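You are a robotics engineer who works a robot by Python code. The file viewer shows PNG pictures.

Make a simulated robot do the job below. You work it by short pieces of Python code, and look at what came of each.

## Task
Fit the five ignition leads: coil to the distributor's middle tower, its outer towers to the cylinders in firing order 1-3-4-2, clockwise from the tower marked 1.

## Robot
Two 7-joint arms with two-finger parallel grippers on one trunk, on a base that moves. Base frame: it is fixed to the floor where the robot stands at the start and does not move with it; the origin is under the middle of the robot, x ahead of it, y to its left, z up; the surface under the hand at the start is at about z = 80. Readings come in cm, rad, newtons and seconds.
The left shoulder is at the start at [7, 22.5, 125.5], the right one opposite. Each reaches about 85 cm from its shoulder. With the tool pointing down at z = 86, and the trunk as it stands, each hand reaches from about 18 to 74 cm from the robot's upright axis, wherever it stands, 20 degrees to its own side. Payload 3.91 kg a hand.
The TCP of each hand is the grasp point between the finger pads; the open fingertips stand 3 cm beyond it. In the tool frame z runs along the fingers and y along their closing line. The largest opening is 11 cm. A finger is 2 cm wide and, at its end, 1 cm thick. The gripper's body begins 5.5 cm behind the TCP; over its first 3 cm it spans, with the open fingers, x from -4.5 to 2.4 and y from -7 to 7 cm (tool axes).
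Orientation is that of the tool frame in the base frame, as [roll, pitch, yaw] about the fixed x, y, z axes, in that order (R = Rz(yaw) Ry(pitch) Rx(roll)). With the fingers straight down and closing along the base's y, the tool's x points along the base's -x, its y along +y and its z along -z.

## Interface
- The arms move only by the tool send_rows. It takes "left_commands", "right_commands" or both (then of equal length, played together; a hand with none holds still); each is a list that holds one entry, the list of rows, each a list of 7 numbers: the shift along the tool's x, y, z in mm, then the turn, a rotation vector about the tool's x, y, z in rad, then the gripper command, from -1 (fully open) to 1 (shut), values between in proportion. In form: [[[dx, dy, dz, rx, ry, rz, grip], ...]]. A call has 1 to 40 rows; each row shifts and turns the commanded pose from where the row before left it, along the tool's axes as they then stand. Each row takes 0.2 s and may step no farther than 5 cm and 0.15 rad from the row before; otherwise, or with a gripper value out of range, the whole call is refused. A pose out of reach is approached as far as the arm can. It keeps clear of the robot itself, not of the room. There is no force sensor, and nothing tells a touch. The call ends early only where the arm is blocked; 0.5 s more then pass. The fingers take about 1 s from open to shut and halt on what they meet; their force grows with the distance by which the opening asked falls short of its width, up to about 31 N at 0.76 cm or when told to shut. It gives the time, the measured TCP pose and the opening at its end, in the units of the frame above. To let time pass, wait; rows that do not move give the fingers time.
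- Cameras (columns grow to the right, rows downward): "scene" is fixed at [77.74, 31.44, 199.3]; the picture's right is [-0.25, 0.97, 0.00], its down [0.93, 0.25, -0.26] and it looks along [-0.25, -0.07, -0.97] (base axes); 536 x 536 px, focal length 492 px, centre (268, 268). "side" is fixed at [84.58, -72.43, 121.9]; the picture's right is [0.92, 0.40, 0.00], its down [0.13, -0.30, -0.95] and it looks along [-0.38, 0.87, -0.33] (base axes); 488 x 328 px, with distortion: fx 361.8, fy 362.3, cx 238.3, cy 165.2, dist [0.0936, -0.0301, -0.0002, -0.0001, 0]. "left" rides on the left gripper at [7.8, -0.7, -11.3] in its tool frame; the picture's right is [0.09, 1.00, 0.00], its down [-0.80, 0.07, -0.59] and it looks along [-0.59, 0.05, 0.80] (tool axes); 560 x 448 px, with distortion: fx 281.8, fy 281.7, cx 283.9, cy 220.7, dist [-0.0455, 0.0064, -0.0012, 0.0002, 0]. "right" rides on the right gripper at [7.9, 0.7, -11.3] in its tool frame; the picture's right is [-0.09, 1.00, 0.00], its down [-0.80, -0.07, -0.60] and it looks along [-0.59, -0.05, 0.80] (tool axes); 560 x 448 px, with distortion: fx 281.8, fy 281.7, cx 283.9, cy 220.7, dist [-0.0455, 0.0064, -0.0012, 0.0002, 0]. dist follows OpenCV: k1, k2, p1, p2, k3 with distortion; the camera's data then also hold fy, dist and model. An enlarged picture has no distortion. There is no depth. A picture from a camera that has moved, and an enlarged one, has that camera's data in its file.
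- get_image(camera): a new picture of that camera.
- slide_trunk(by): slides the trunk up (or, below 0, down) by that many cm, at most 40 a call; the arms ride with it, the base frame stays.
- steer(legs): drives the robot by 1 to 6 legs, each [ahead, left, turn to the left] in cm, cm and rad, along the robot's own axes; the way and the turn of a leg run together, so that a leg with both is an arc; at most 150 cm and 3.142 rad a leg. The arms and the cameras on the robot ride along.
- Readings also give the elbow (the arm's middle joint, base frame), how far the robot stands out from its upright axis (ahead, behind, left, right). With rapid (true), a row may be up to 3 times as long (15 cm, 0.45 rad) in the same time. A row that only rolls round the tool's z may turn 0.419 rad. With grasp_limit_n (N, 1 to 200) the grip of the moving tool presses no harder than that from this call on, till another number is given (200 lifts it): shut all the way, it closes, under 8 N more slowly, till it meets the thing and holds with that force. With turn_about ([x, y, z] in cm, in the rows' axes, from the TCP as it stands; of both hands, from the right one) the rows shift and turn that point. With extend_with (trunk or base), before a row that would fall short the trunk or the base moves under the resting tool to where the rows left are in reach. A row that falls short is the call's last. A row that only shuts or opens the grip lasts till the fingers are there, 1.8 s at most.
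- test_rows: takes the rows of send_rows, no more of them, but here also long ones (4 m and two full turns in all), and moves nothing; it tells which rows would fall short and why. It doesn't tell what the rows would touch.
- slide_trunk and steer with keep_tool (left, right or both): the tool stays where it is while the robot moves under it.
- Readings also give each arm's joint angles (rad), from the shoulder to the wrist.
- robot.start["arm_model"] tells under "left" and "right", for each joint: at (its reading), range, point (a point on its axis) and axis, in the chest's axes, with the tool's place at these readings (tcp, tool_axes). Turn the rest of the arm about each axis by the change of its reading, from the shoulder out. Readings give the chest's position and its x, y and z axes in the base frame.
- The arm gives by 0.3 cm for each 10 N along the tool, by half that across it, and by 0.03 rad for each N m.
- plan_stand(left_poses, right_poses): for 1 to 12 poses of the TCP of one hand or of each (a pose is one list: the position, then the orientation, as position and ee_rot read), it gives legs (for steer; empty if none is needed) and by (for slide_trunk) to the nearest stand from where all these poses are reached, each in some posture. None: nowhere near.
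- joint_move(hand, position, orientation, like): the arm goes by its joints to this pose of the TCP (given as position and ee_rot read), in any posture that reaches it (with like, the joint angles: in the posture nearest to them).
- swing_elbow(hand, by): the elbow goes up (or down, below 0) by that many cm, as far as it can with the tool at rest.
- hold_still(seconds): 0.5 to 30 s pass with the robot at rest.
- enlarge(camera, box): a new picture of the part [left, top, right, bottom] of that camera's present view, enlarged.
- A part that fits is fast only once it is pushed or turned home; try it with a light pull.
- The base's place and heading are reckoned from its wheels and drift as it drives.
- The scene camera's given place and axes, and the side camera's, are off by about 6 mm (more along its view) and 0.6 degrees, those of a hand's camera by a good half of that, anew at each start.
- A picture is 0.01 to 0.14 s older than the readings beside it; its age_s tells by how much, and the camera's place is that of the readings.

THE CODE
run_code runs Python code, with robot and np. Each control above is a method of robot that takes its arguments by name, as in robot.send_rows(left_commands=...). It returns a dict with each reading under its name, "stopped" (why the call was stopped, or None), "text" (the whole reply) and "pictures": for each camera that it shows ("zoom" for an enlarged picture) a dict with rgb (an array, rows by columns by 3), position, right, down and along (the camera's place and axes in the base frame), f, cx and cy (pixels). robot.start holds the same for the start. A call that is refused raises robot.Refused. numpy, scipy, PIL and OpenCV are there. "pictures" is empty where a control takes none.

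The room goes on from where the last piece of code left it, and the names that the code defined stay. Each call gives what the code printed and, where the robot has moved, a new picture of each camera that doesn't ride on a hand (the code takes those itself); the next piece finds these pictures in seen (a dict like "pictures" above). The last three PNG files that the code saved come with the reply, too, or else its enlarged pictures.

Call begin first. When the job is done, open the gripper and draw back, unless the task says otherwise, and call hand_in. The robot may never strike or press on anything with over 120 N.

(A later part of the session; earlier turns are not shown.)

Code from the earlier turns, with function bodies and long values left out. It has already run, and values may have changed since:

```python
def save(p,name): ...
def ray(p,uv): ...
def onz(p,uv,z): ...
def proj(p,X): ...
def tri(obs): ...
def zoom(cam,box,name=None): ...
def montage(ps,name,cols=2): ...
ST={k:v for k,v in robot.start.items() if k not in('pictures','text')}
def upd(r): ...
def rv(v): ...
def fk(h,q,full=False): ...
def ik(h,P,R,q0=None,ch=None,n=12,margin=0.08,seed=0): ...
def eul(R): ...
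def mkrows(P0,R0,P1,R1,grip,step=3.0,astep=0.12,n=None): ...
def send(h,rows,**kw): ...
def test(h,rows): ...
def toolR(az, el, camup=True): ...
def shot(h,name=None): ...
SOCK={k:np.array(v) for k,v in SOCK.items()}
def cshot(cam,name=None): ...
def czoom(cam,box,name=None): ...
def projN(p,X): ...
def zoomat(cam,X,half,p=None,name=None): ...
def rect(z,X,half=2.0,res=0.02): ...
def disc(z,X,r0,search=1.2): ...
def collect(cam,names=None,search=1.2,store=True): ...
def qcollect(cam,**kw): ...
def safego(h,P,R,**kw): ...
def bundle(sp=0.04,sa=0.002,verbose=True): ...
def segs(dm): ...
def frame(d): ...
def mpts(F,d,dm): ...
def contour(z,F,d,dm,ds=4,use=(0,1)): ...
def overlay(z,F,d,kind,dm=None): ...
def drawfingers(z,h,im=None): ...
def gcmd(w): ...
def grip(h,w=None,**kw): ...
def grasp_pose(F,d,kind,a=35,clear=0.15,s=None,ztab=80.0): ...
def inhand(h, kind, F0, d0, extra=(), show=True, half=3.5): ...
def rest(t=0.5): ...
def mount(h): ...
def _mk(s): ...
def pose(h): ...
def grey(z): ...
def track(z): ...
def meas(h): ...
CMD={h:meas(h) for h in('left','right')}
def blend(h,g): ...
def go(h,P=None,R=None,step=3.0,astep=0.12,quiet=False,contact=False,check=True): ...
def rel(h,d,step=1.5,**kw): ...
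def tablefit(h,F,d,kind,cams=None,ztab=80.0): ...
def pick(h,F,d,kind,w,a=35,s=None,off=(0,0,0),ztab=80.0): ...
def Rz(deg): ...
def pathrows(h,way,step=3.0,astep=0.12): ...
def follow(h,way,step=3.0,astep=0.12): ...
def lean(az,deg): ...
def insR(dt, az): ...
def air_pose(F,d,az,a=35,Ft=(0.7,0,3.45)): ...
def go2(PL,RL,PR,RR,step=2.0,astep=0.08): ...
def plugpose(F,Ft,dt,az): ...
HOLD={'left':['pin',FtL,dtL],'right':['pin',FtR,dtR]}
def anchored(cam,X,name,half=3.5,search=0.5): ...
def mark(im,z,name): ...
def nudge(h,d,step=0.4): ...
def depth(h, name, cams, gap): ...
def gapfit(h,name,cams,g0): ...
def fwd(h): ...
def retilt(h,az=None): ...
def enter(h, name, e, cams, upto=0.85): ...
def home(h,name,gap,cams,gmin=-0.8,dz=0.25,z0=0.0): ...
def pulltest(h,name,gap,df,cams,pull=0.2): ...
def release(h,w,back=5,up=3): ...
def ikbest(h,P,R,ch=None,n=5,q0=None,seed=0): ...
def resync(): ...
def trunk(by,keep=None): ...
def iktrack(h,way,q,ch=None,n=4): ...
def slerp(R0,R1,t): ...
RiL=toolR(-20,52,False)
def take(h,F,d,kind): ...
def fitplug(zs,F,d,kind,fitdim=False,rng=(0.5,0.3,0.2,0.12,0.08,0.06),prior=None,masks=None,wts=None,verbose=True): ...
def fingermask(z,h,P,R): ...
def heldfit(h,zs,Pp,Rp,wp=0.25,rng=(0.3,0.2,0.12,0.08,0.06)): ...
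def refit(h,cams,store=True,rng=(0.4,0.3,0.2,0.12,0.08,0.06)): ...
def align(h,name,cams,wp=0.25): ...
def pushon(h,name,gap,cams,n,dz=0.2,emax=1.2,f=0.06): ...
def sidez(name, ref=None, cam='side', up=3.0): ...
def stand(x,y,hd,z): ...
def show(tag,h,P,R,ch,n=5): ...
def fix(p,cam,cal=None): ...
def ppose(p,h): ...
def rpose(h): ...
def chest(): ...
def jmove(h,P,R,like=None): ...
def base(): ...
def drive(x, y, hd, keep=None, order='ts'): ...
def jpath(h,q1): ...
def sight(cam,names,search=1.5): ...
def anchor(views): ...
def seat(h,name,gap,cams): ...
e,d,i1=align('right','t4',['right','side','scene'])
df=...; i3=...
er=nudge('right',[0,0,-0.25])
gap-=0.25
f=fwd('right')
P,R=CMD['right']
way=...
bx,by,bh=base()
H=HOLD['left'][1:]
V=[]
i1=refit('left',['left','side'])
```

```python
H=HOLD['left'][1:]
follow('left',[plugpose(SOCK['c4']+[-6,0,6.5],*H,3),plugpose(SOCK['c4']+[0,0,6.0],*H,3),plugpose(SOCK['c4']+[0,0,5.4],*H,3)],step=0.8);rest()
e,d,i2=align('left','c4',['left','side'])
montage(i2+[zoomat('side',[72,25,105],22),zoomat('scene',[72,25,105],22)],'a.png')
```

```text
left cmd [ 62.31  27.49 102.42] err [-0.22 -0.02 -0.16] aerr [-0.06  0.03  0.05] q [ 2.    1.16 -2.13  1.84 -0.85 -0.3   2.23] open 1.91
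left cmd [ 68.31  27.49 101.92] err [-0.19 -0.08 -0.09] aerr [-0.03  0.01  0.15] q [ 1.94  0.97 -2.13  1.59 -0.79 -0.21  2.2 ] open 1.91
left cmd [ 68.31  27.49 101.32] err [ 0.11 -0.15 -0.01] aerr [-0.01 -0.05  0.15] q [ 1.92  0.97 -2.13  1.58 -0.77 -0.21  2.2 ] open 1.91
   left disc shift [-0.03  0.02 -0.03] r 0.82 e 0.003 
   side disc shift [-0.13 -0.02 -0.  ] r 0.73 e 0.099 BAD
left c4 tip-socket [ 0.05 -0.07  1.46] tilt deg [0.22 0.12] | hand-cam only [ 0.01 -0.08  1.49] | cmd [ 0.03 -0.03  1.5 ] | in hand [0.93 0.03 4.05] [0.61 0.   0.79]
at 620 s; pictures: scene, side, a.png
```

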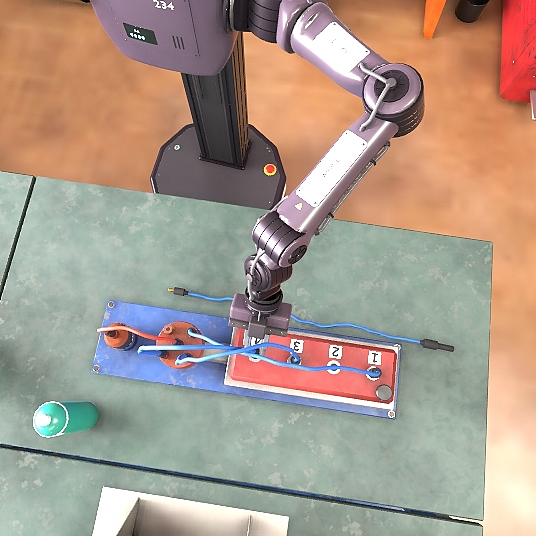

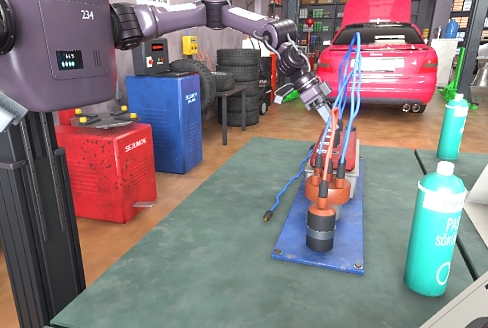

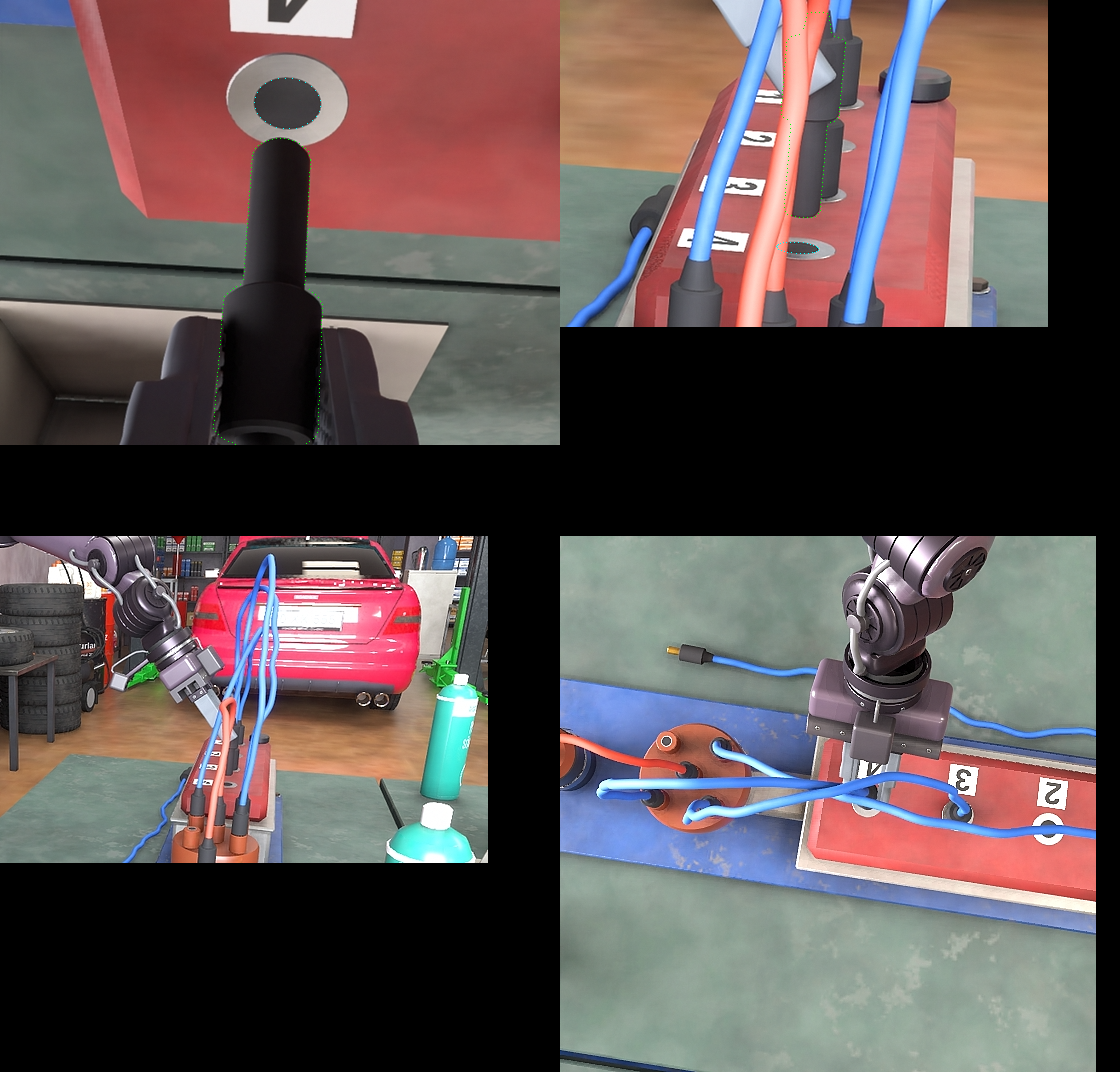

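```python
gap,i3=enter('left','c4',e,['left','side'],upto=1.9)
if gap<2.0:
    gap,df,ims=seat('left','c4',gap,['left','side']);i3+=ims
montage(i3,'a.png')
```

```text
gap cmd 3.80 err [ 0.01  0.04 -0.08]
gap cmd 3.55 err [0.14 0.02 0.05]
gap cmd 3.00 err [0.02 0.03 0.01]
gap cmd 2.45 err [0.08 0.1  0.05]
gap cmd 1.90 err [ 0.05 -0.01  0.12]
gap cmd 1.50 err [0.07 0.07 0.2 ] true gap 1.70 1.91
gap cmd 1.20 err [-0.01 -0.06  0.39] true gap 1.59 1.91
gap cmd 0.90 err [-0.17 -0.06  0.62] true gap 1.52 1.91
gap cmd 0.60 err [-0.16 -0.06  0.44] true gap 1.04 1.91
gap cmd 0.30 err [-0.13 -0.02  0.46] true gap 0.76 1.91
gap cmd 0.00 err [-0.2  -0.    0.47] true gap 0.47 1.91
gap cmd -0.25 err [-0.02 -0.07  0.52] true gap 0.27 1.91
gap cmd -0.45 err [-0.2  -0.07  0.43] true gap -0.02 1.91
gap cmd -0.65 err [-0.16 -0.09  0.59] true gap -0.06 1.91
gap cmd -0.85 err [-0.19 -0.11  0.78] true gap -0.07 1.91
at 638 s; pictures: scene, side, a.png
```

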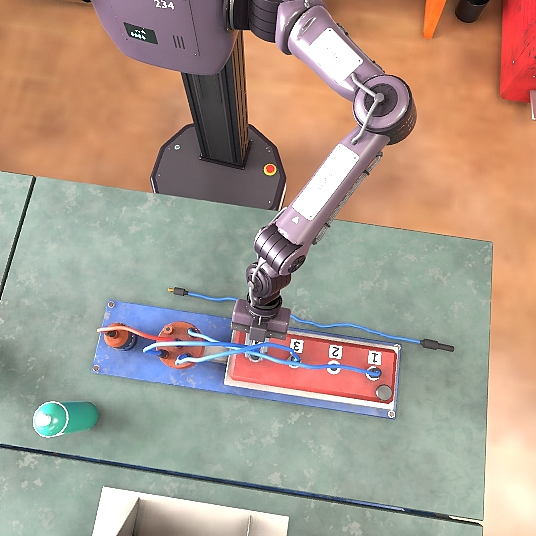

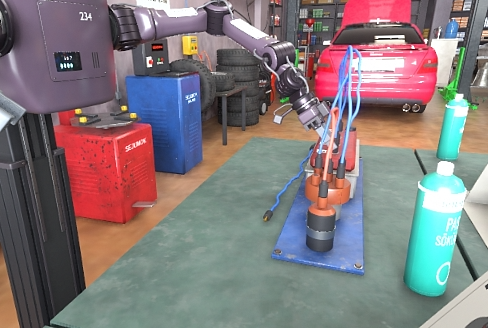

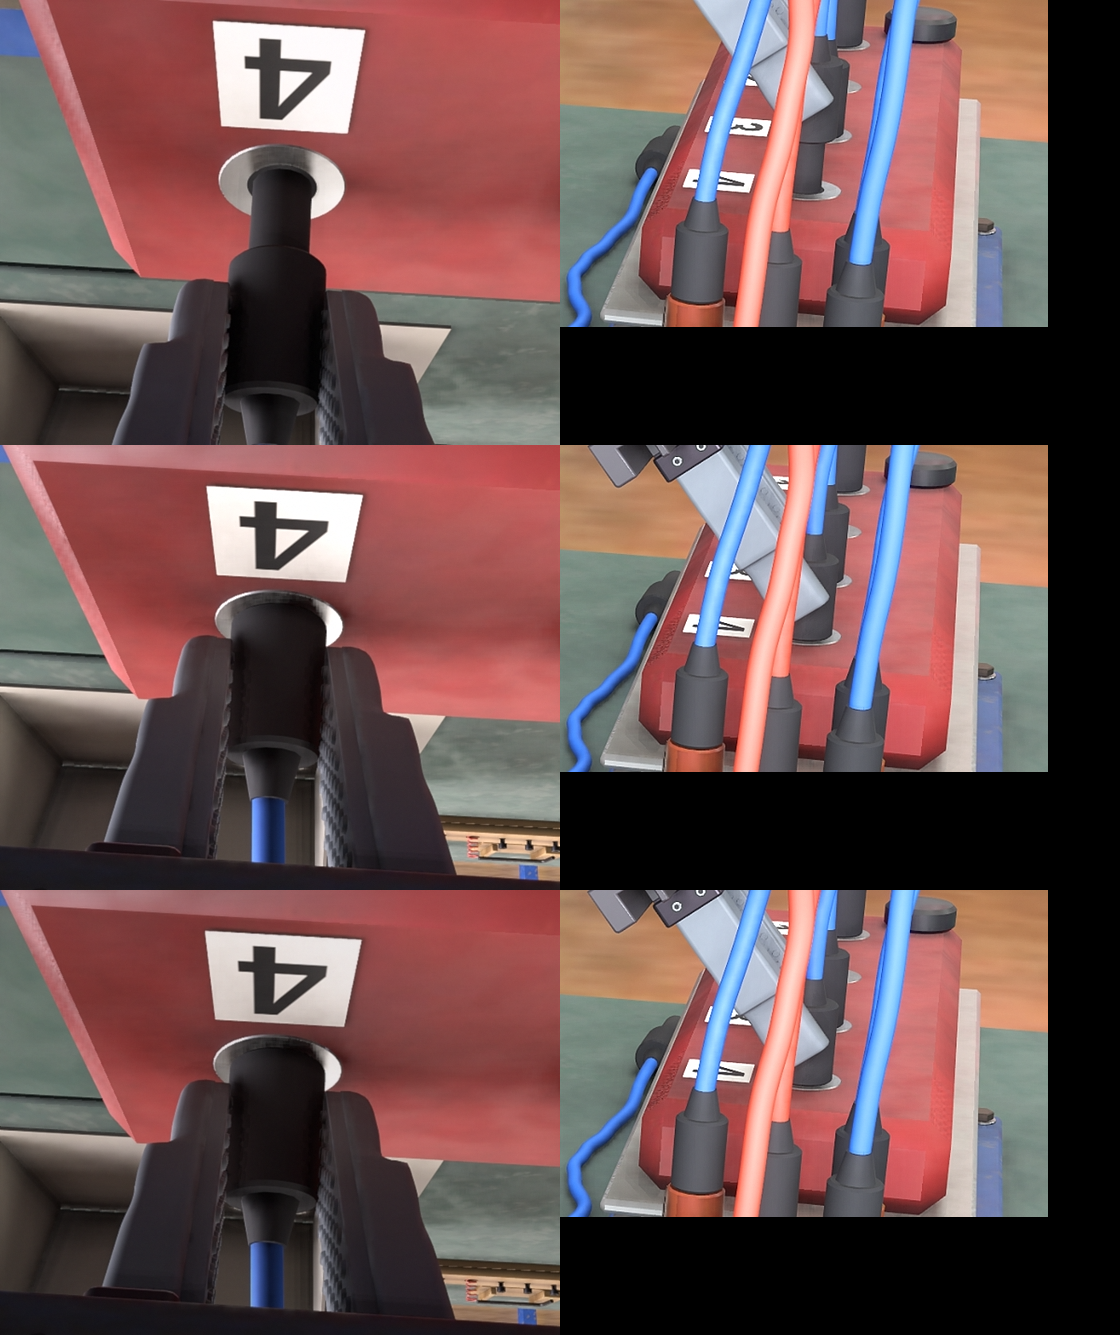

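```python
i1=pulltest('left','c4',gap+0.06,df,['left','side'],pull=0.2)
release('left',3.6,10,2)
go('left',[52,34,101],toolR(-20,52,False))
trunk(130.3-ST['chest position'][2])
FD,dD,i2=tablefit('scene',[59.3,3.5,80.9],[0.1,-1,0],'pin',cams=['scene','side'])
FDb,dDb,i3=tablefit('scene',[55.95,68.7,81.1],[-0.1,1,0],'boot',cams=['scene'])
PgR,RgR=grasp_pose(FD,dD,'pin',38);PgL,RgL=grasp_pose(FDb,dDb,'boot',38)
ch=stand(2,22,0,130.3)
show('R','right',PgR,RgR,ch);show('R+3','right',PgR+[0,0,3],RgR,ch);show('L','left',PgL,RgL,ch)
montage(i1+[i2[0],i3[0]],'a.png')
```

```text
pull [ 0.1   0.   -0.15]
neutral [0.09 0.02 0.06]
left opening 3.64
left cmd [58.33 27.   97.86] err [ 0.09 -0.06 -0.11] aerr [ 0.01  0.05 -0.22] q [ 1.94  1.24 -2.18  1.96 -0.77 -0.41  2.21] open 3.64
left cmd [ 52.  34. 101.] err [0.02 0.08 0.02] aerr [0.1  0.12 0.22] q [ 2.06  1.69 -2.11  1.98 -0.88 -0.03  1.49] open 3.64
chest [3.41, -5.87, 130.02] [array([ 52.07,  33.98, 106.63]), array([ 45.45, -46.76, 121.04])]
pin F [58.99  3.84 80.9 ] d [0.057, -0.998, 0.003] med res 0.016 [155, 112]
boot F [56.14 68.62 81.1 ] d [-0.043, 0.999, 0.002] med res 0.000 [280]
R [ 0.8  -0.09 -1.1   0.54 -0.08 -1.72 -0.83] [ 31.11   3.79 110.33] 0.29 [ 1.03 -0.38  1.99  0.11  0.66  1.39  2.84] [ 33.17   8.79 115.01] 0.02
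R+3 NONE
L [ 0.59  0.33 -0.85  0.75  0.98 -1.45 -1.99] [ 26.28  52.74 107.21] 0.48 [ 1.26 -0.33  2.29  0.98 -0.09  0.69  1.99] [ 36.22  36.16 120.34] 0.08
at 648 s; pictures: scene, side, a.png
```

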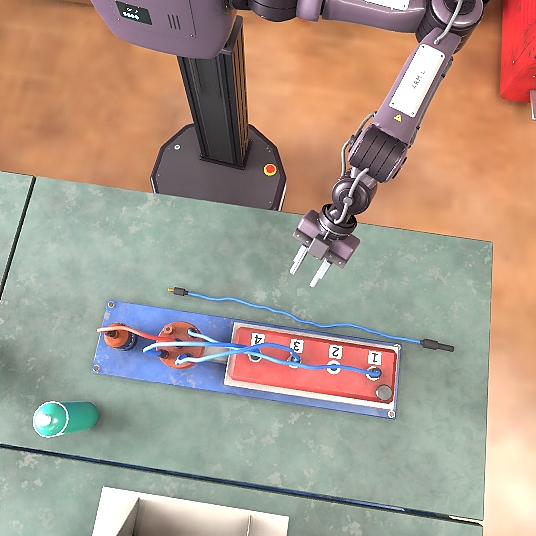

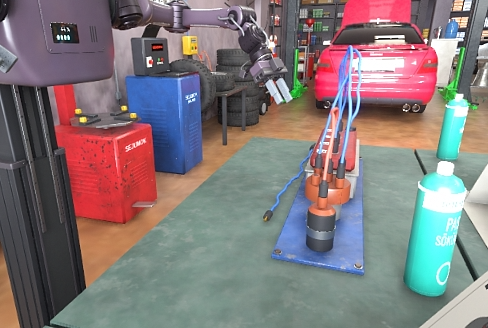

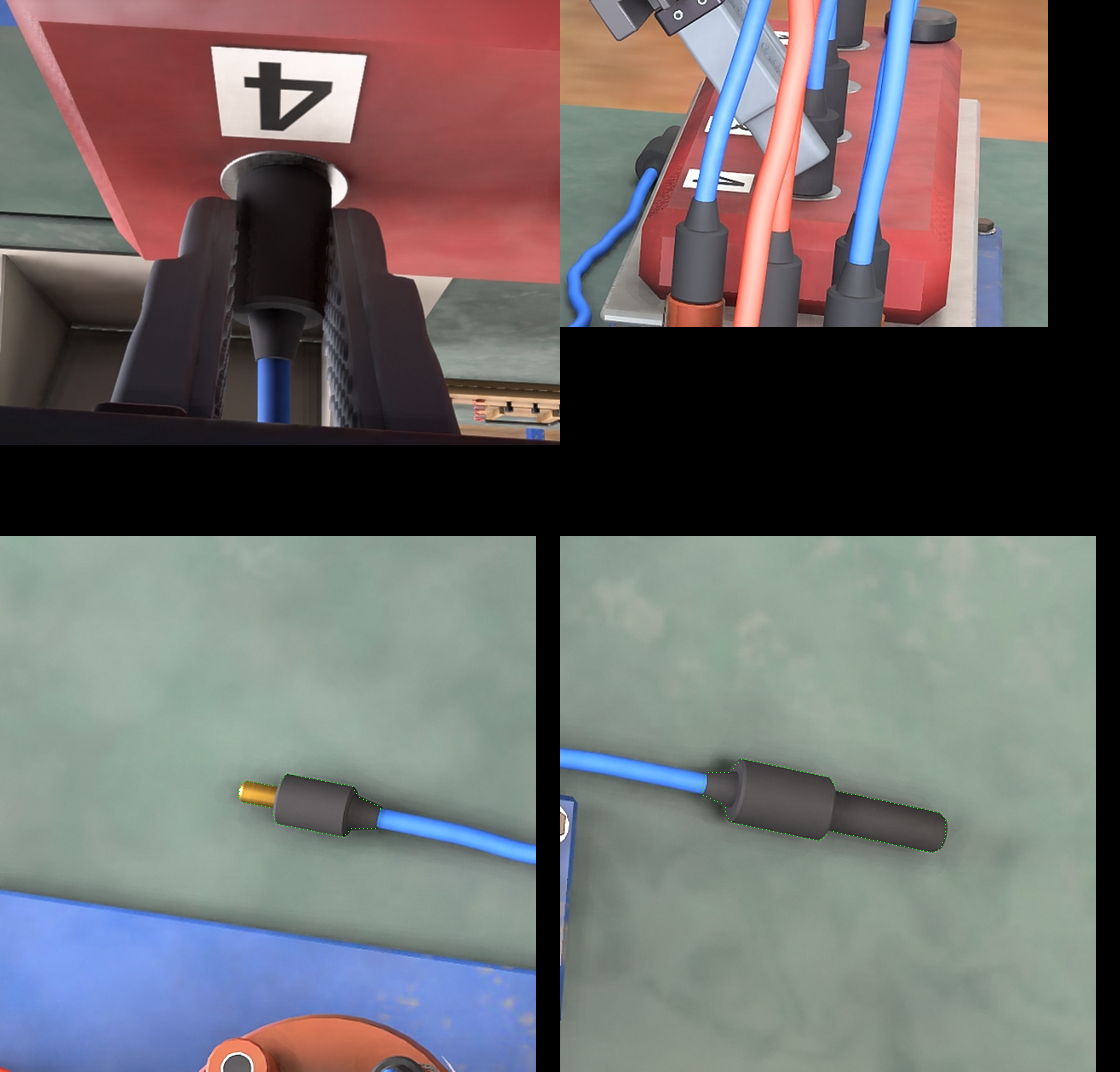

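```python
show('pick','left',*grasp_pose(FD,dD,'pin',38),None)
for X in([55,-16,80.9],[55,-22,80.9],[50,-22,80.9]):
    P,R=grasp_pose(X,[0.17,-0.985,0],'pin',38);show(str(X)+' L','left',P,R,None,4)
    s=ikbest('right',P,R,None,2,[0.72,0.17,-1.1,0.9,0,-1.8,-0.95]);print('   R',s[:1]);s=ikbest('right',P+[0,0,3],R,None,1,[0.72,0.17,-1.1,0.9,0,-1.8,-0.95]);print('   R+3',s[:1])
show('boot','left',*grasp_pose([52,44,81.1],[-0.0,1,0],'boot',38),None)
```

```text
pick [ 0.89 -0.23  1.08  0.61  1.21 -1.48 -0.09] [ 33.64  11.09 112.25] 0.17 [ 0.8   0.3  -0.49  0.43 -1.36 -0.03  2.8 ] [ 32.02  24.42 111.26] 0.11
[55, -16, 80.9] L [ 0.34 -0.19  0.05  0.98 -1.09 -0.77  2.74] [ 21.63  10.7  102.94] 0.21
   R [(array([ 0.71, -0.12, -1.23,  0.76,  0.  , -1.85, -0.84]), array([ 29.81, -23.22, 108.06]), 0.15)]
   R+3 [(array([ 0.72, -0.06, -1.22,  0.9 ,  0.03, -1.95, -0.89]), array([ 30.16, -24.93, 108.02]), 0.06)]
[55, -22, 80.9] L [ 1.    0.21 -1.74  1.06 -0.31  0.21 -2.22] [ 34.95  20.61 113.86] 0.61 [ 0.38 -0.23 -0.11  0.9  -0.94 -0.69  2.74] [ 22.63   9.27 103.73] 0.17
   R [(array([ 0.67,  0.08, -1.22,  0.98,  0.02, -1.87, -0.88]), array([ 29.17, -29.27, 106.86]), 0.13)]
   R+3 [(array([ 0.68,  0.13, -1.2 ,  1.1 ,  0.01, -1.95, -0.91]), array([ 29.36, -30.62, 107.09]), 0.05)]
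[50, -22, 80.9] L [ 0.96  0.3  -1.73  1.28 -0.28  0.07 -2.23] [ 33.71  23.46 113.01] 0.71 [ 0.18 -0.23 -0.14  1.15 -0.96 -0.75  2.78] [ 17.17   9.16 101.79] 0.17
   R [(array([ 0.58,  0.18, -1.24,  1.2 ,  0.01, -1.97, -0.81]), array([ 26.96, -32.15, 105.43]), 0.03)]
   R+3 []
boot [ 0.41  0.58 -0.87  1.11  0.97 -1.53 -1.94] [ 21.57  31.49 106.84] 0.48 [ 1.33 -0.35  2.38  1.25 -0.17  0.45  1.92] [ 37.52   7.41 121.89] 0.05
at 648 s; pictures: none, as the robot has not moved
```

```python
trunk(123.5-ST['chest position'][2])
PgL,RgL=grasp_pose(FD,dD,'pin',42)
way=[([49,22,101],toolR(-50,48,False)),([49,15,99],toolR(-72,44,False)@Rz(90)),([52,9,95],toolR(-84,42,False)@Rz(175)),(PgL+[-1,0,7],RgL)]
follow('left',way,step=3,astep=0.14);print(ST['left_elbow']);grip('left',3.0)
montage([shot('left'),zoomat('side',[61,12,90],16),zoomat('scene',[61,14,90],16)],'a.png')
```

```text
chest [3.47, -5.82, 123.57] [array([ 52.  ,  33.98, 100.07]), array([ 45.33, -46.86, 114.47])]
left cmd [ 49.  22. 101.] err [0.11 0.05 0.01] aerr [-0.04 -0.2  -0.15] q [ 1.9   1.61 -1.99  2.12 -0.81  0.2   1.26] open 3.64
left cmd [49. 15. 99.] err [-0.02 -0.04  0.06] aerr [-0.29 -0.05  0.01] q [ 1.86  1.39 -2.1   2.02 -0.65  0.4  -0.52] open 3.64
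left cmd [52.  9. 95.] err [-0.06 -0.06  0.07] aerr [ 0.09 -0.33  0.23] q [ 1.81  1.06 -2.22  1.83 -0.43  0.52 -2.02] open 3.64
left cmd [57.83  6.75 89.9 ] err [ 0.15 -0.18  0.05] aerr [ 0.15 -0.11 -0.13] q [ 1.63  0.79 -2.19  1.49 -0.3   0.63 -2.11] open 3.64
[33.08, 36.79, 123.78]
left opening 3.01
at 660 s; pictures: scene, side, a.png
```

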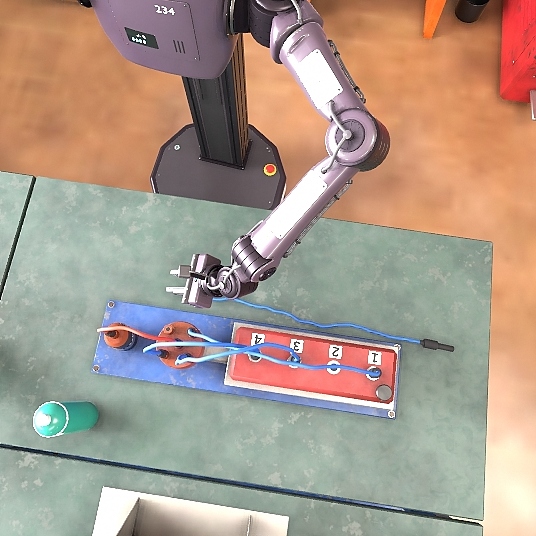

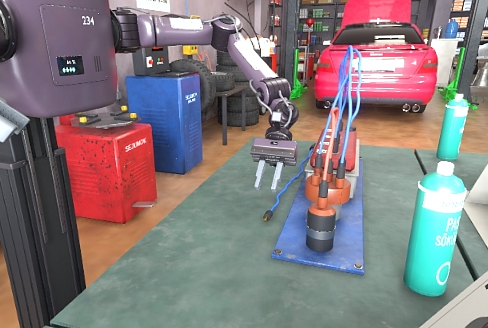

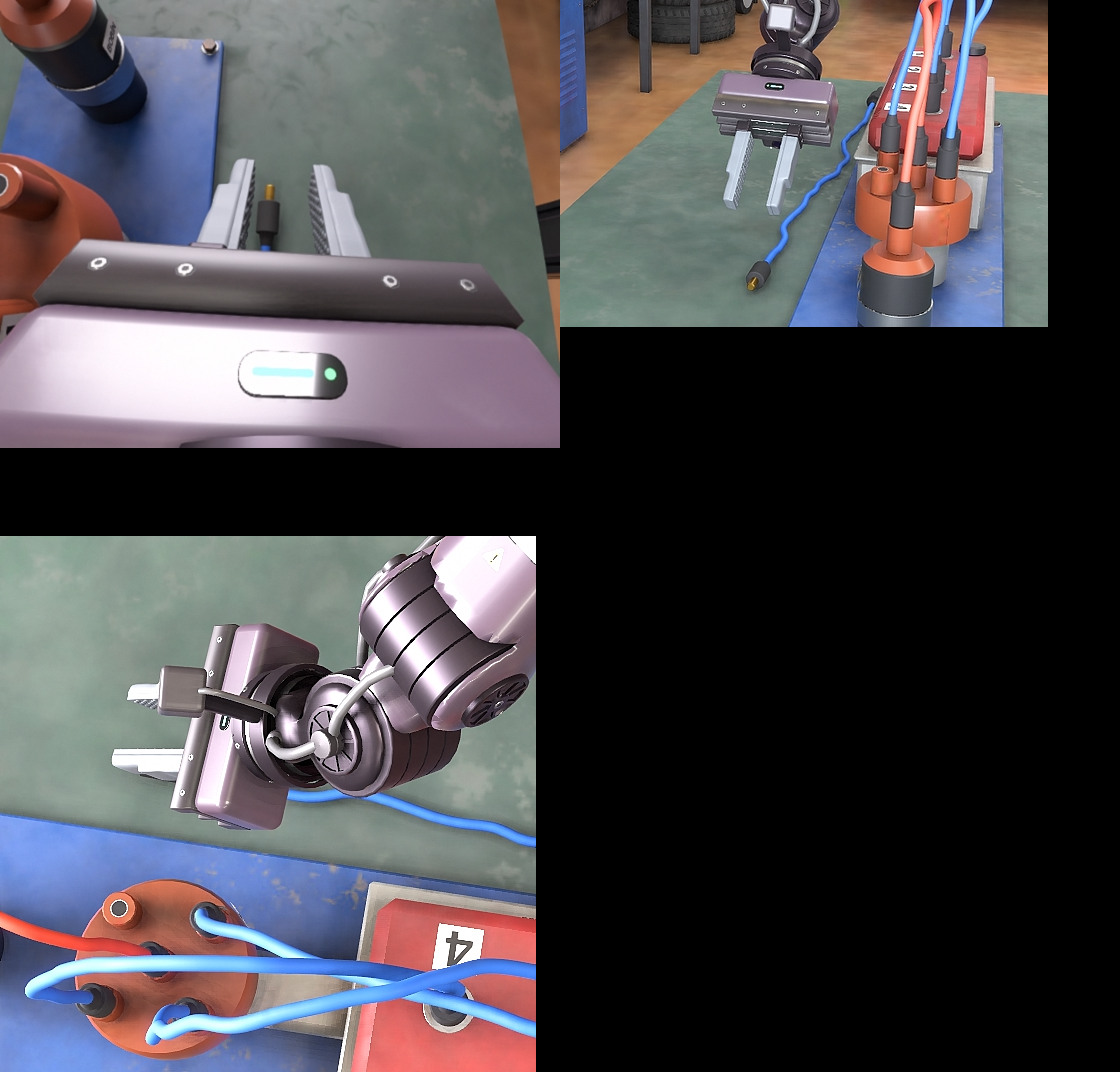

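```python
FD,dD,i2,e=pick('left',FD,dD,'pin',3.0,a=42,s=-1.45)
grip('left')
rel('left',[-1,0,3])
Pn,Rn=grasp_pose([46,-17,80.9],[0.0,-1,0],'pin',42,s=-1.45)
follow('left',[([46,4,96],RgL),([43,-4,99],RgL),(Pn+[0,0,6],Rn),(Pn+[0,0,0.1],Rn)],step=1.5,astep=0.06)
montage(i2,'a.png')
```

```text
left cmd [58.82  6.85 85.4 ] err [ 0.02 -0.27  0.06] aerr [ 0.13  0.35 -0.02] q [ 1.51  0.72 -2.18  1.35 -0.24  0.66 -2.14] open 3.01
pin F [58.71  3.71 80.9 ] d [0.057, -0.998, 0.001] med res 0.005 [155]
left cmd [58.61  7.03 82.9 ] err [-0.01  0.22 -0.01] aerr [ 0.2   0.26 -0.14] q [ 1.45  0.7  -2.19  1.29 -0.2   0.67 -2.16] open 3.01
left opening 1.57
left cmd [57.61  7.03 85.9 ] err [-0.02  0.15  0.02] aerr [-0.21  0.15  0.11] q [ 1.54  0.76 -2.19  1.41 -0.25  0.64 -2.15] open 1.57
left cmd [46.  4. 96.] err [-0.04  0.08 -0.08] aerr [-0.17  0.26  0.23] q [ 1.8   1.09 -2.17  2.04 -0.45  0.38 -2.08] open 1.57
left cmd [43. -4. 99.] err [-0.04  0.09 -0.11] aerr [ 0.06  0.14 -0.12] q [ 1.78  0.94 -2.08  2.17 -0.42  0.18 -1.86] open 1.57
left cmd [ 46.   -13.99  88.9 ] err [ 0.02  0.02 -0.11] aerr [ 0.07 -0.2  -0.11] q [ 1.5   0.49 -2.07  1.77 -0.27  0.12 -1.91] open 1.57
left cmd [ 46.   -13.99  83.  ] err [0.13 0.06 0.2 ] aerr [ 0.03 -0.21 -0.09] q [ 1.38  0.43 -2.11  1.63 -0.19  0.14 -1.99] open 1.57
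at 673 s; pictures: scene, side, a.png
```

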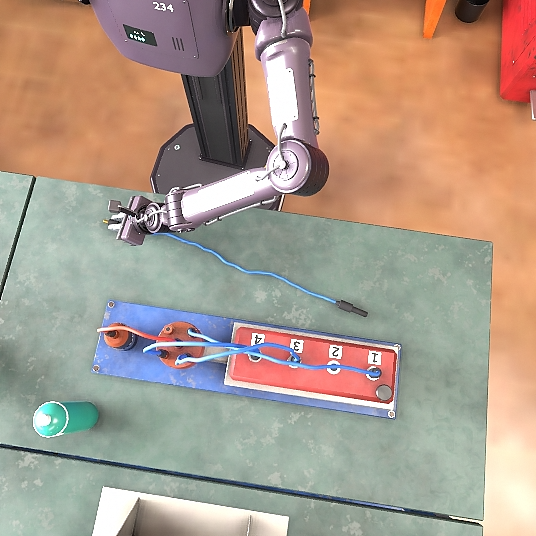

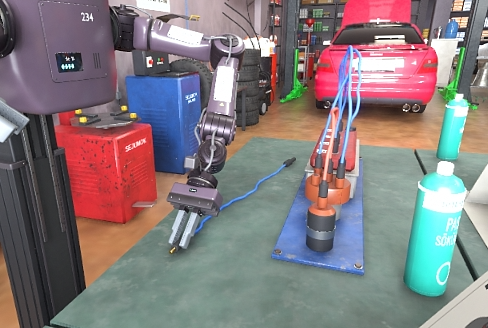

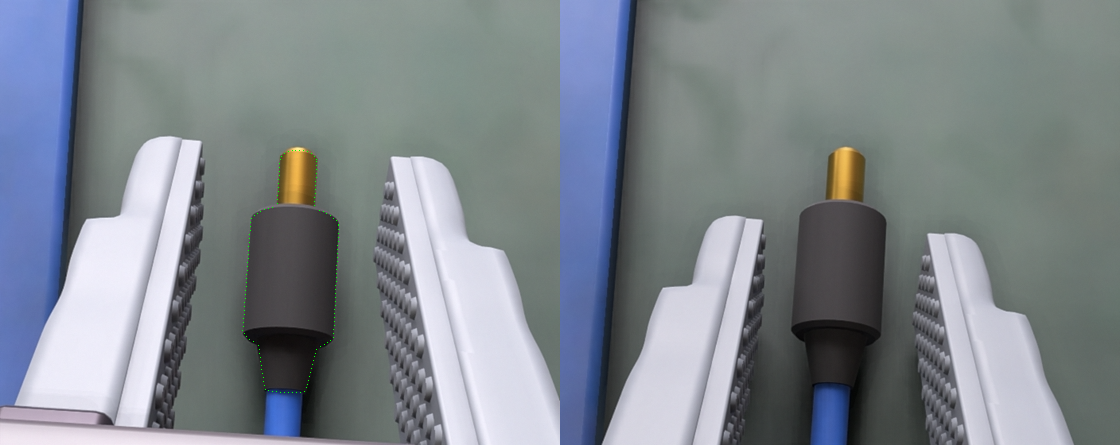

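```python
grip('left',3.6);rel('left',[0,1,7])
follow('left',[([48,10,99],toolR(-80,42)),([49,22,101],toolR(-65,45)@Rz(-90)),([51,36,101],toolR(-30,50)@Rz(-175))],step=3,astep=0.14)
trunk(130-ST['chest position'][2])
S=cshot('scene');a_=onz(S,(338,303),81.1);b_=onz(S,(368,315),81.1);d_=(b_-a_)/np.linalg.norm(b_-a_)
FDb,dDb,i3=tablefit('scene',b_-3.9*d_,d_,'boot',cams=['scene'])
PgL,RgL=grasp_pose(FDb,dDb,'boot',38,s=-1.7)
wL=[([52,44,101],RiL),(PgL+[0,0,3],RgL)]
print(test('left',pathrows('left',wL+[(PgL,RgL)],4,0.15)))
montage(i3,'a.png')
```

```text
left opening 3.55
left cmd [ 46.03 -12.98  90.05] err [ 0.04 -0.06  0.14] aerr [-0.03 -0.21 -0.13] q [ 1.52  0.54 -2.05  1.81 -0.29  0.13 -1.91] open 3.55
left cmd [48. 10. 99.] err [-0.04  0.1   0.01] aerr [-0.07  0.02  0.55] q [ 1.84  1.27 -2.12  2.03 -0.57  0.43 -2.1 ] open 3.55
left cmd [ 49.  22. 101.] err [ 0.09 -0.05 -0.06] aerr [0.04 0.2  0.05] q [ 1.8   1.55 -1.93  1.99 -0.81  0.43 -0.57] open 3.55
left cmd [ 51.  36. 101.] err [-0.06  0.01 -0.21] aerr [ 0.31  0.05 -0.03] q [ 1.87  1.74 -1.92  1.9  -0.88  0.18  1.17] open 3.55
chest [3.34, -5.77, 130.06] [array([ 51.06,  36.02, 106.7 ]), array([ 45.43, -46.89, 120.44])]
boot F [52.52 47.08 81.1 ] d [0.144, 0.99, 0.0] med res 0.000 [277]
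every row is in reach
at 688 s; pictures: scene, side, a.png
```

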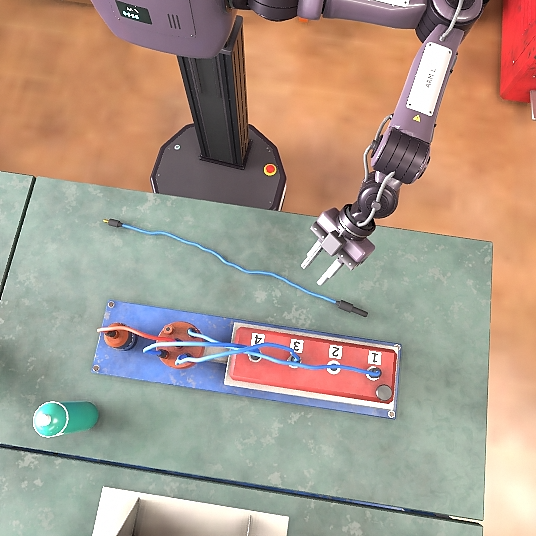

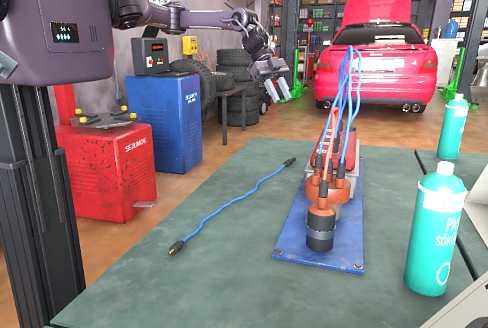

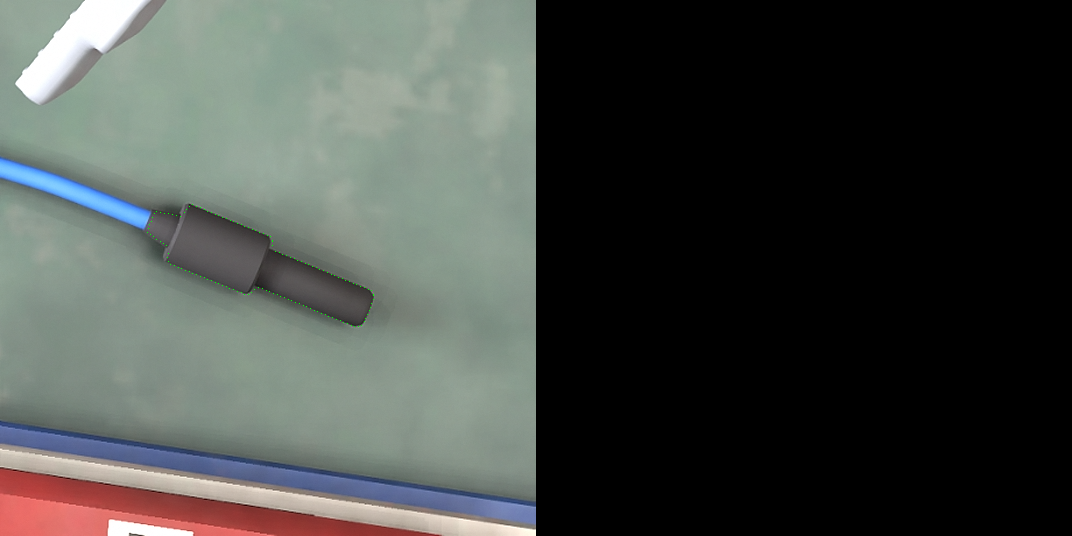

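```python
follow('left',wL,step=2,astep=0.08);print(ST['left_elbow'])
FDb,dDb,i2,e=pick('left',FDb,dDb,'boot',3.6,a=38,s=-1.7)
montage(i2,'a.png')
```

```text
left cmd [ 52.  44. 101.] err [-0.11  0.02  0.06] aerr [-0.08 -0.09 -0.23] q [ 1.86  1.7  -2.09  1.69 -0.72  0.16  1.25] open 3.55
left cmd [52.02 43.67 85.78] err [ 0.03 -0.01 -0.14] aerr [ 0.02  0.31 -0.11] q [ 1.36  0.7  -2.21  1.22 -1.26 -0.71  0.62] open 3.55
[33.69, 34.66, 124.12]
left cmd [52.02 43.67 85.28] err [0.   0.09 0.04] aerr [-0.02 -0.14 -0.16] q [ 1.36  0.7  -2.21  1.21 -1.25 -0.7   0.61] open 3.55
boot F [52.32 46.95 81.1 ] d [0.146, 0.989, 0.001] med res 0.010 [261]
left cmd [51.84 43.46 82.78] err [-0.04 -0.03  0.01] aerr [ 0.03 -0.11 -0.28] q [ 1.29  0.66 -2.21  1.14 -1.2  -0.7   0.6 ] open 3.55
at 698 s; pictures: scene, side, a.png
```

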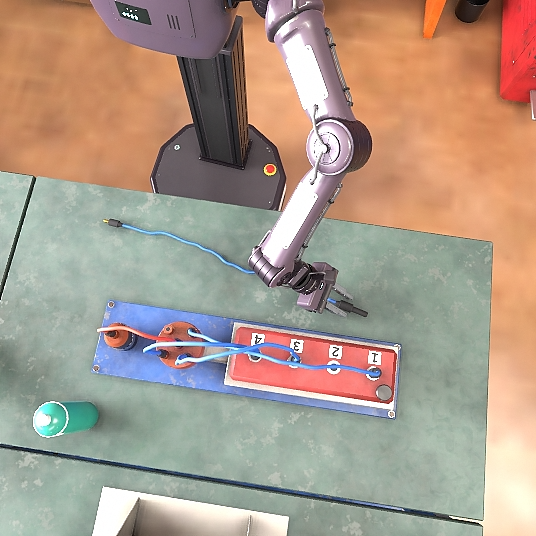

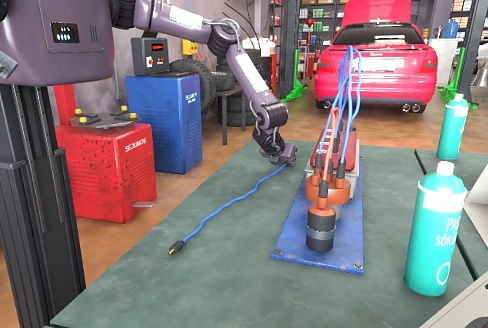

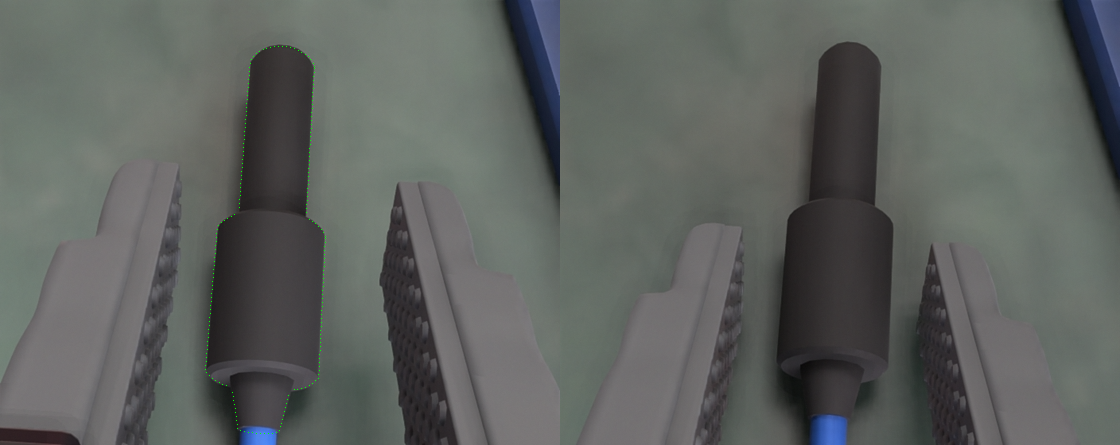

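```python
grip('left');HOLD['left']=['boot',np.array([0.82,0,3.8]),np.array([0.616,0,0.788])]
rel('left',[0,-1,4])
follow('left',[([52,28,106],toolR(15,45)@Rz(-105))],step=1.5,astep=0.06)
trunk(143.3-ST['chest position'][2])
follow('left',[([55,19,132],toolR(8,45)@Rz(-118)),([56,17,142],toolR(5,45)@Rz(-125))],step=1.0,astep=0.04)
go('right',[44,-22,116],toolR(30,55,False));rest(5)
```

```text
left opening 1.93
left cmd [51.84 42.46 86.78] err [-0.07 -0.1   0.14] aerr [-0.13 -0.07  0.03] q [ 1.38  0.72 -2.17  1.28 -1.33 -0.73  0.66] open 1.93
left cmd [ 52.  28. 106.] err [-0.07  0.09  0.03] aerr [ 0.09 -0.02 -0.02] q [ 1.65  1.47 -1.82  2.24 -0.92 -0.73  1.07] open 1.93
chest [3.51, -5.92, 143.05] [array([ 51.95,  28.24, 119.11]), array([ 45.51, -46.9 , 133.65])]
left cmd [ 55.  19. 132.] err [-0.05 -0.15  0.13] aerr [-0.05  0.09  0.15] q [ 2.03  1.1  -1.74  2.21 -1.38 -0.44  1.69] open 1.93
left cmd [ 56.  17. 142.] err [-0.01  0.11  0.08] aerr [ 0.23 -0.31 -0.23] q [ 2.49  0.95 -1.96  2.09 -1.33 -0.1   1.79] open 1.93
right cmd [ 44. -22. 116.] err [ 0.24 -0.25  0.01] aerr [-0.14  0.16 -0.11] q [ 1.88  1.24 -2.14  2.43 -0.76 -0.45  2.01] open 2.42
at 724 s; pictures: scene, side
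```

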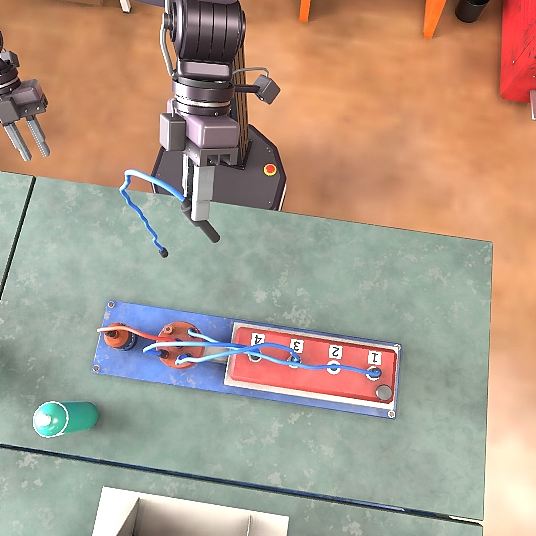

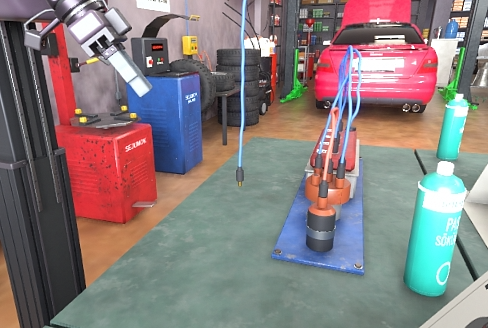

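```python
S=cshot('scene');D_=cshot('side');X0,e=tri([(S,(165,253)),(D_,(240,181))]);print(X0,e)
za=zoomat('side',X0,5);zb=zoomat('scene',X0,5)
Fh,dh,_=fitplug([za,zb],X0,[0,0,-1],'pin',rng=(0.8,0.5,0.3,0.2,0.12,0.08))
AZ=22;Pa,Ra=air_pose(Fh,dh,AZ,37,(0.68,0,3.55));back=-np.array([np.cos(np.radians(AZ)),np.sin(np.radians(AZ)),0])
grip('right',4.0)
follow('right',[(Pa+back*10+[0,0,2],Ra),(Pa+back*4,Ra)],step=2.5);rest(4)
zr=zoomat('right',Fh,4);za=zoomat('side',Fh,5);zb=zoomat('scene',Fh,5)
Fh,dh,_=fitplug([za,zb],Fh,dh,'pin',rng=(0.8,0.5,0.3,0.2,0.12,0.08));F2,d2,_=fitplug([zr],Fh,dh,'pin',prior=lambda F,d:np.r_[0.1*(F-Fh),2*(d-dh)])
montage([overlay(zr,F2,d2,'pin')]+[overlay(z,Fh,dh,'pin') for z in(za,zb)]+[shot('right')],'a.png')
```

```text
[52.74  1.47 90.31] [0.15, 0.15]
pin F [52.88  1.41 90.43] d [0.031, -0.034, -0.999] med res 0.011 [152, 104]
right opening 4.06
right cmd [42.03 -2.82 95.64] err [-0.11  0.27 -0.02] aerr [-0.16  0.16 -0.02] q [ 1.19  0.27 -2.13  1.8  -0.45 -1.06  2.25] open 4.06
right cmd [47.6  -0.57 93.64] err [-0.12  0.01 -0.06] aerr [ 0.06 -0.32 -0.05] q [ 1.19  0.18 -2.13  1.57 -0.41 -0.91  2.21] open 4.06
pin F [52.86  1.46 90.4 ] d [0.03, -0.038, -0.999] med res 0.004 [152, 105]
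pin F [52.93  1.56 90.31] d [0.017, -0.019, -1.0] med res 0.005 [154]
at 735 s; pictures: scene, side, a.png
```

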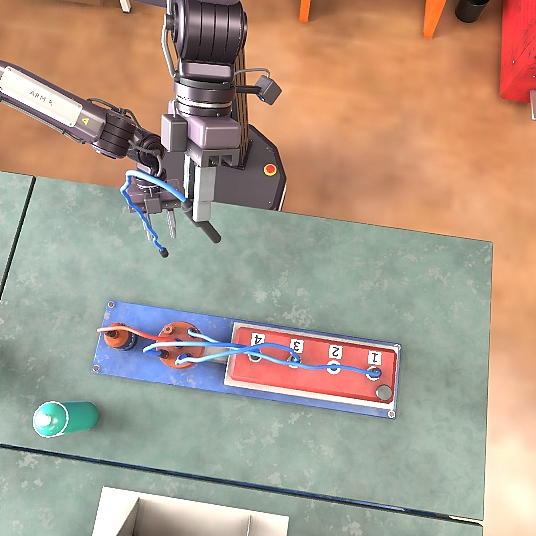

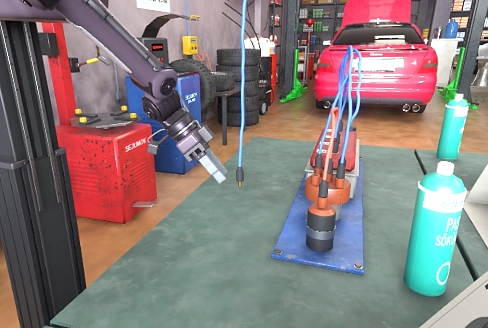

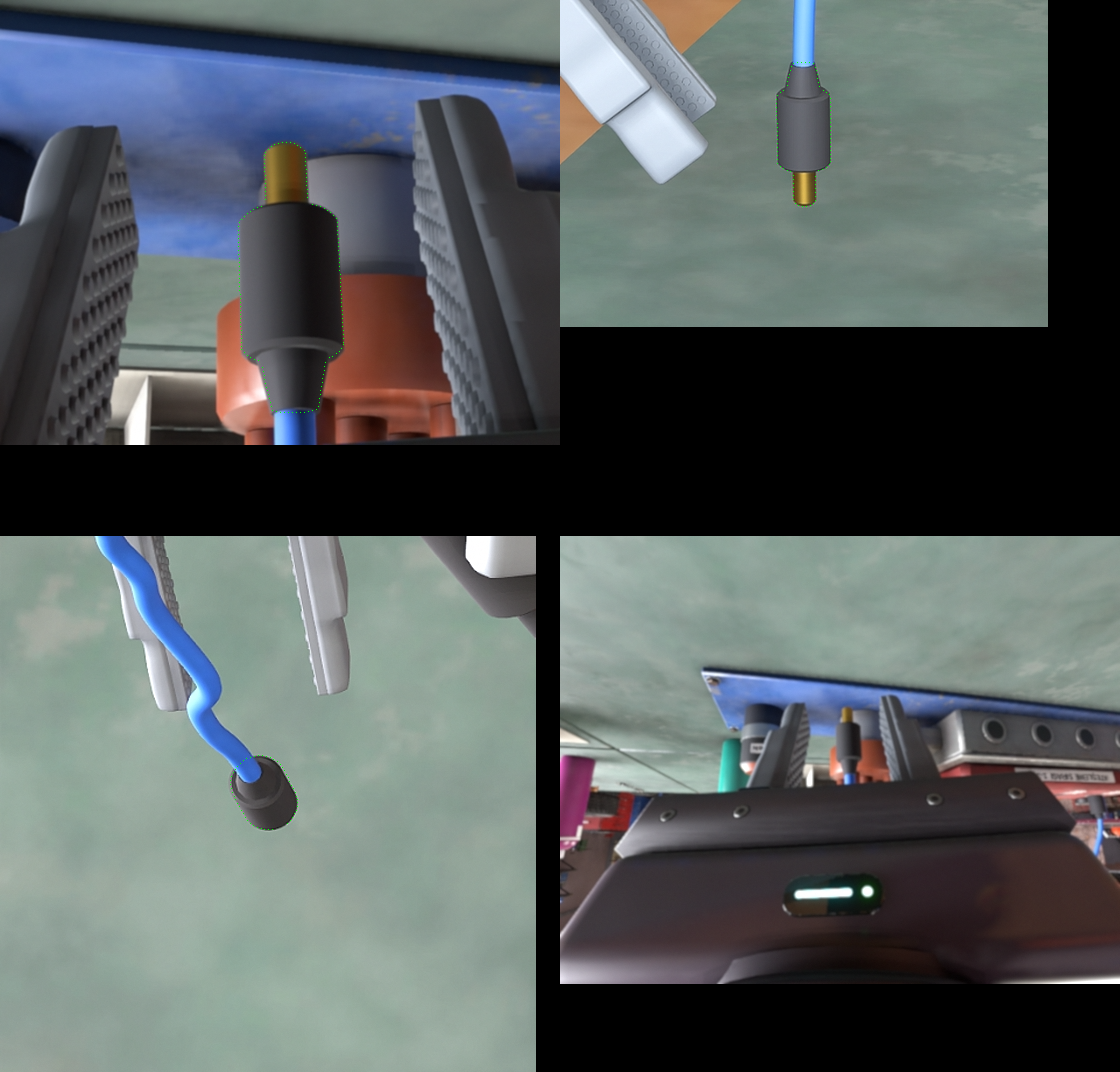

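```python
Pa,Ra=air_pose((Fh+F2)/2,dh,AZ,37,(0.68,0,3.55))
go('right',Pa,Ra,step=0.6);rest(1.5)
HOLD['right']=['pin',np.array([0.68,0,3.55]),np.array([0.602,0,0.799])]
grip('right')
i1=refit('right',['right','side'],store=False)
PL,RL=plugpose([54,25,135],*HOLD['left'][1:],-10);PR,RR=plugpose([53,2,108],*HOLD['right'][1:],25)
go2(PL,RL,PR,RR)
PL,RL=plugpose([55,40,122],*HOLD['left'][1:],-5);PR,RR=plugpose([56,4,118],*HOLD['right'][1:],30)
go2(PL,RL,PR,RR)
trunk(124.5-ST['chest position'][2])
PL,RL=plugpose([60,44,100],*HOLD['left'][1:],-3);PR,RR=plugpose([61,5,97],*HOLD['right'][1:],30)
go2(PL,RL,PR,RR)
i1=refit('right',['right','side'],store=False);i2=refit('left',['left','side'])
montage(i1+i2,'a.png')
```

```text
right cmd [51.32  1.04 93.57] err [ 0.05 -0.03 -0.18] aerr [-0.18  0.17  0.08] q [ 1.18  0.12 -2.08  1.42 -0.45 -0.81  2.19] open 4.06
right opening 1.68
right held [ 0.7  -0.05  3.39] [0.6, -0.001, 0.8] a 36.9 was [0.68 0.   3.55]
left [ 52.33  25.29 138.5 ] err [-0.09  0.11 -0.04] q [ 2.48  1.36 -1.95  2.12 -1.36  0.05  2.19]
right [ 51.56   1.33 111.24] err [0.07 0.06 0.07] q [ 1.39  0.28 -1.7   1.78 -1.02 -0.76  2.44]
left [ 53.31  40.15 125.5 ] err [-0.12 -0.05  0.02] q [ 2.31  1.71 -2.11  1.92 -1.12 -0.11  1.68]
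right [ 54.62   3.2  121.24] err [ 0.13 -0.11 -0.07] q [ 1.54  0.26 -1.52  1.74 -1.19 -0.53  2.41]
chest [3.52, -5.63, 124.67] [array([ 53.17,  40.05, 106.97]), array([ 54.67,   3.07, 102.66])]
left [ 58.31  44.09 103.5 ] err [ 0.01  0.01 -0.04] q [ 2.2   1.53 -2.22  1.66 -0.88 -0.03  1.64]
right [ 59.62   4.2  100.24] err [0.06 0.08 0.02] q [ 1.5   0.2  -1.57  1.52 -1.05 -0.51  2.22]
right held [ 0.68 -0.03  3.27] [0.601, -0.01, 0.799] a 36.9 was [0.68 0.   3.55]
left held [0.71 0.03 4.02] [0.622, 0.006, 0.783] a 38.5 was [0.82 0.   3.8 ]
at 750 s; pictures: scene, side, a.png
```

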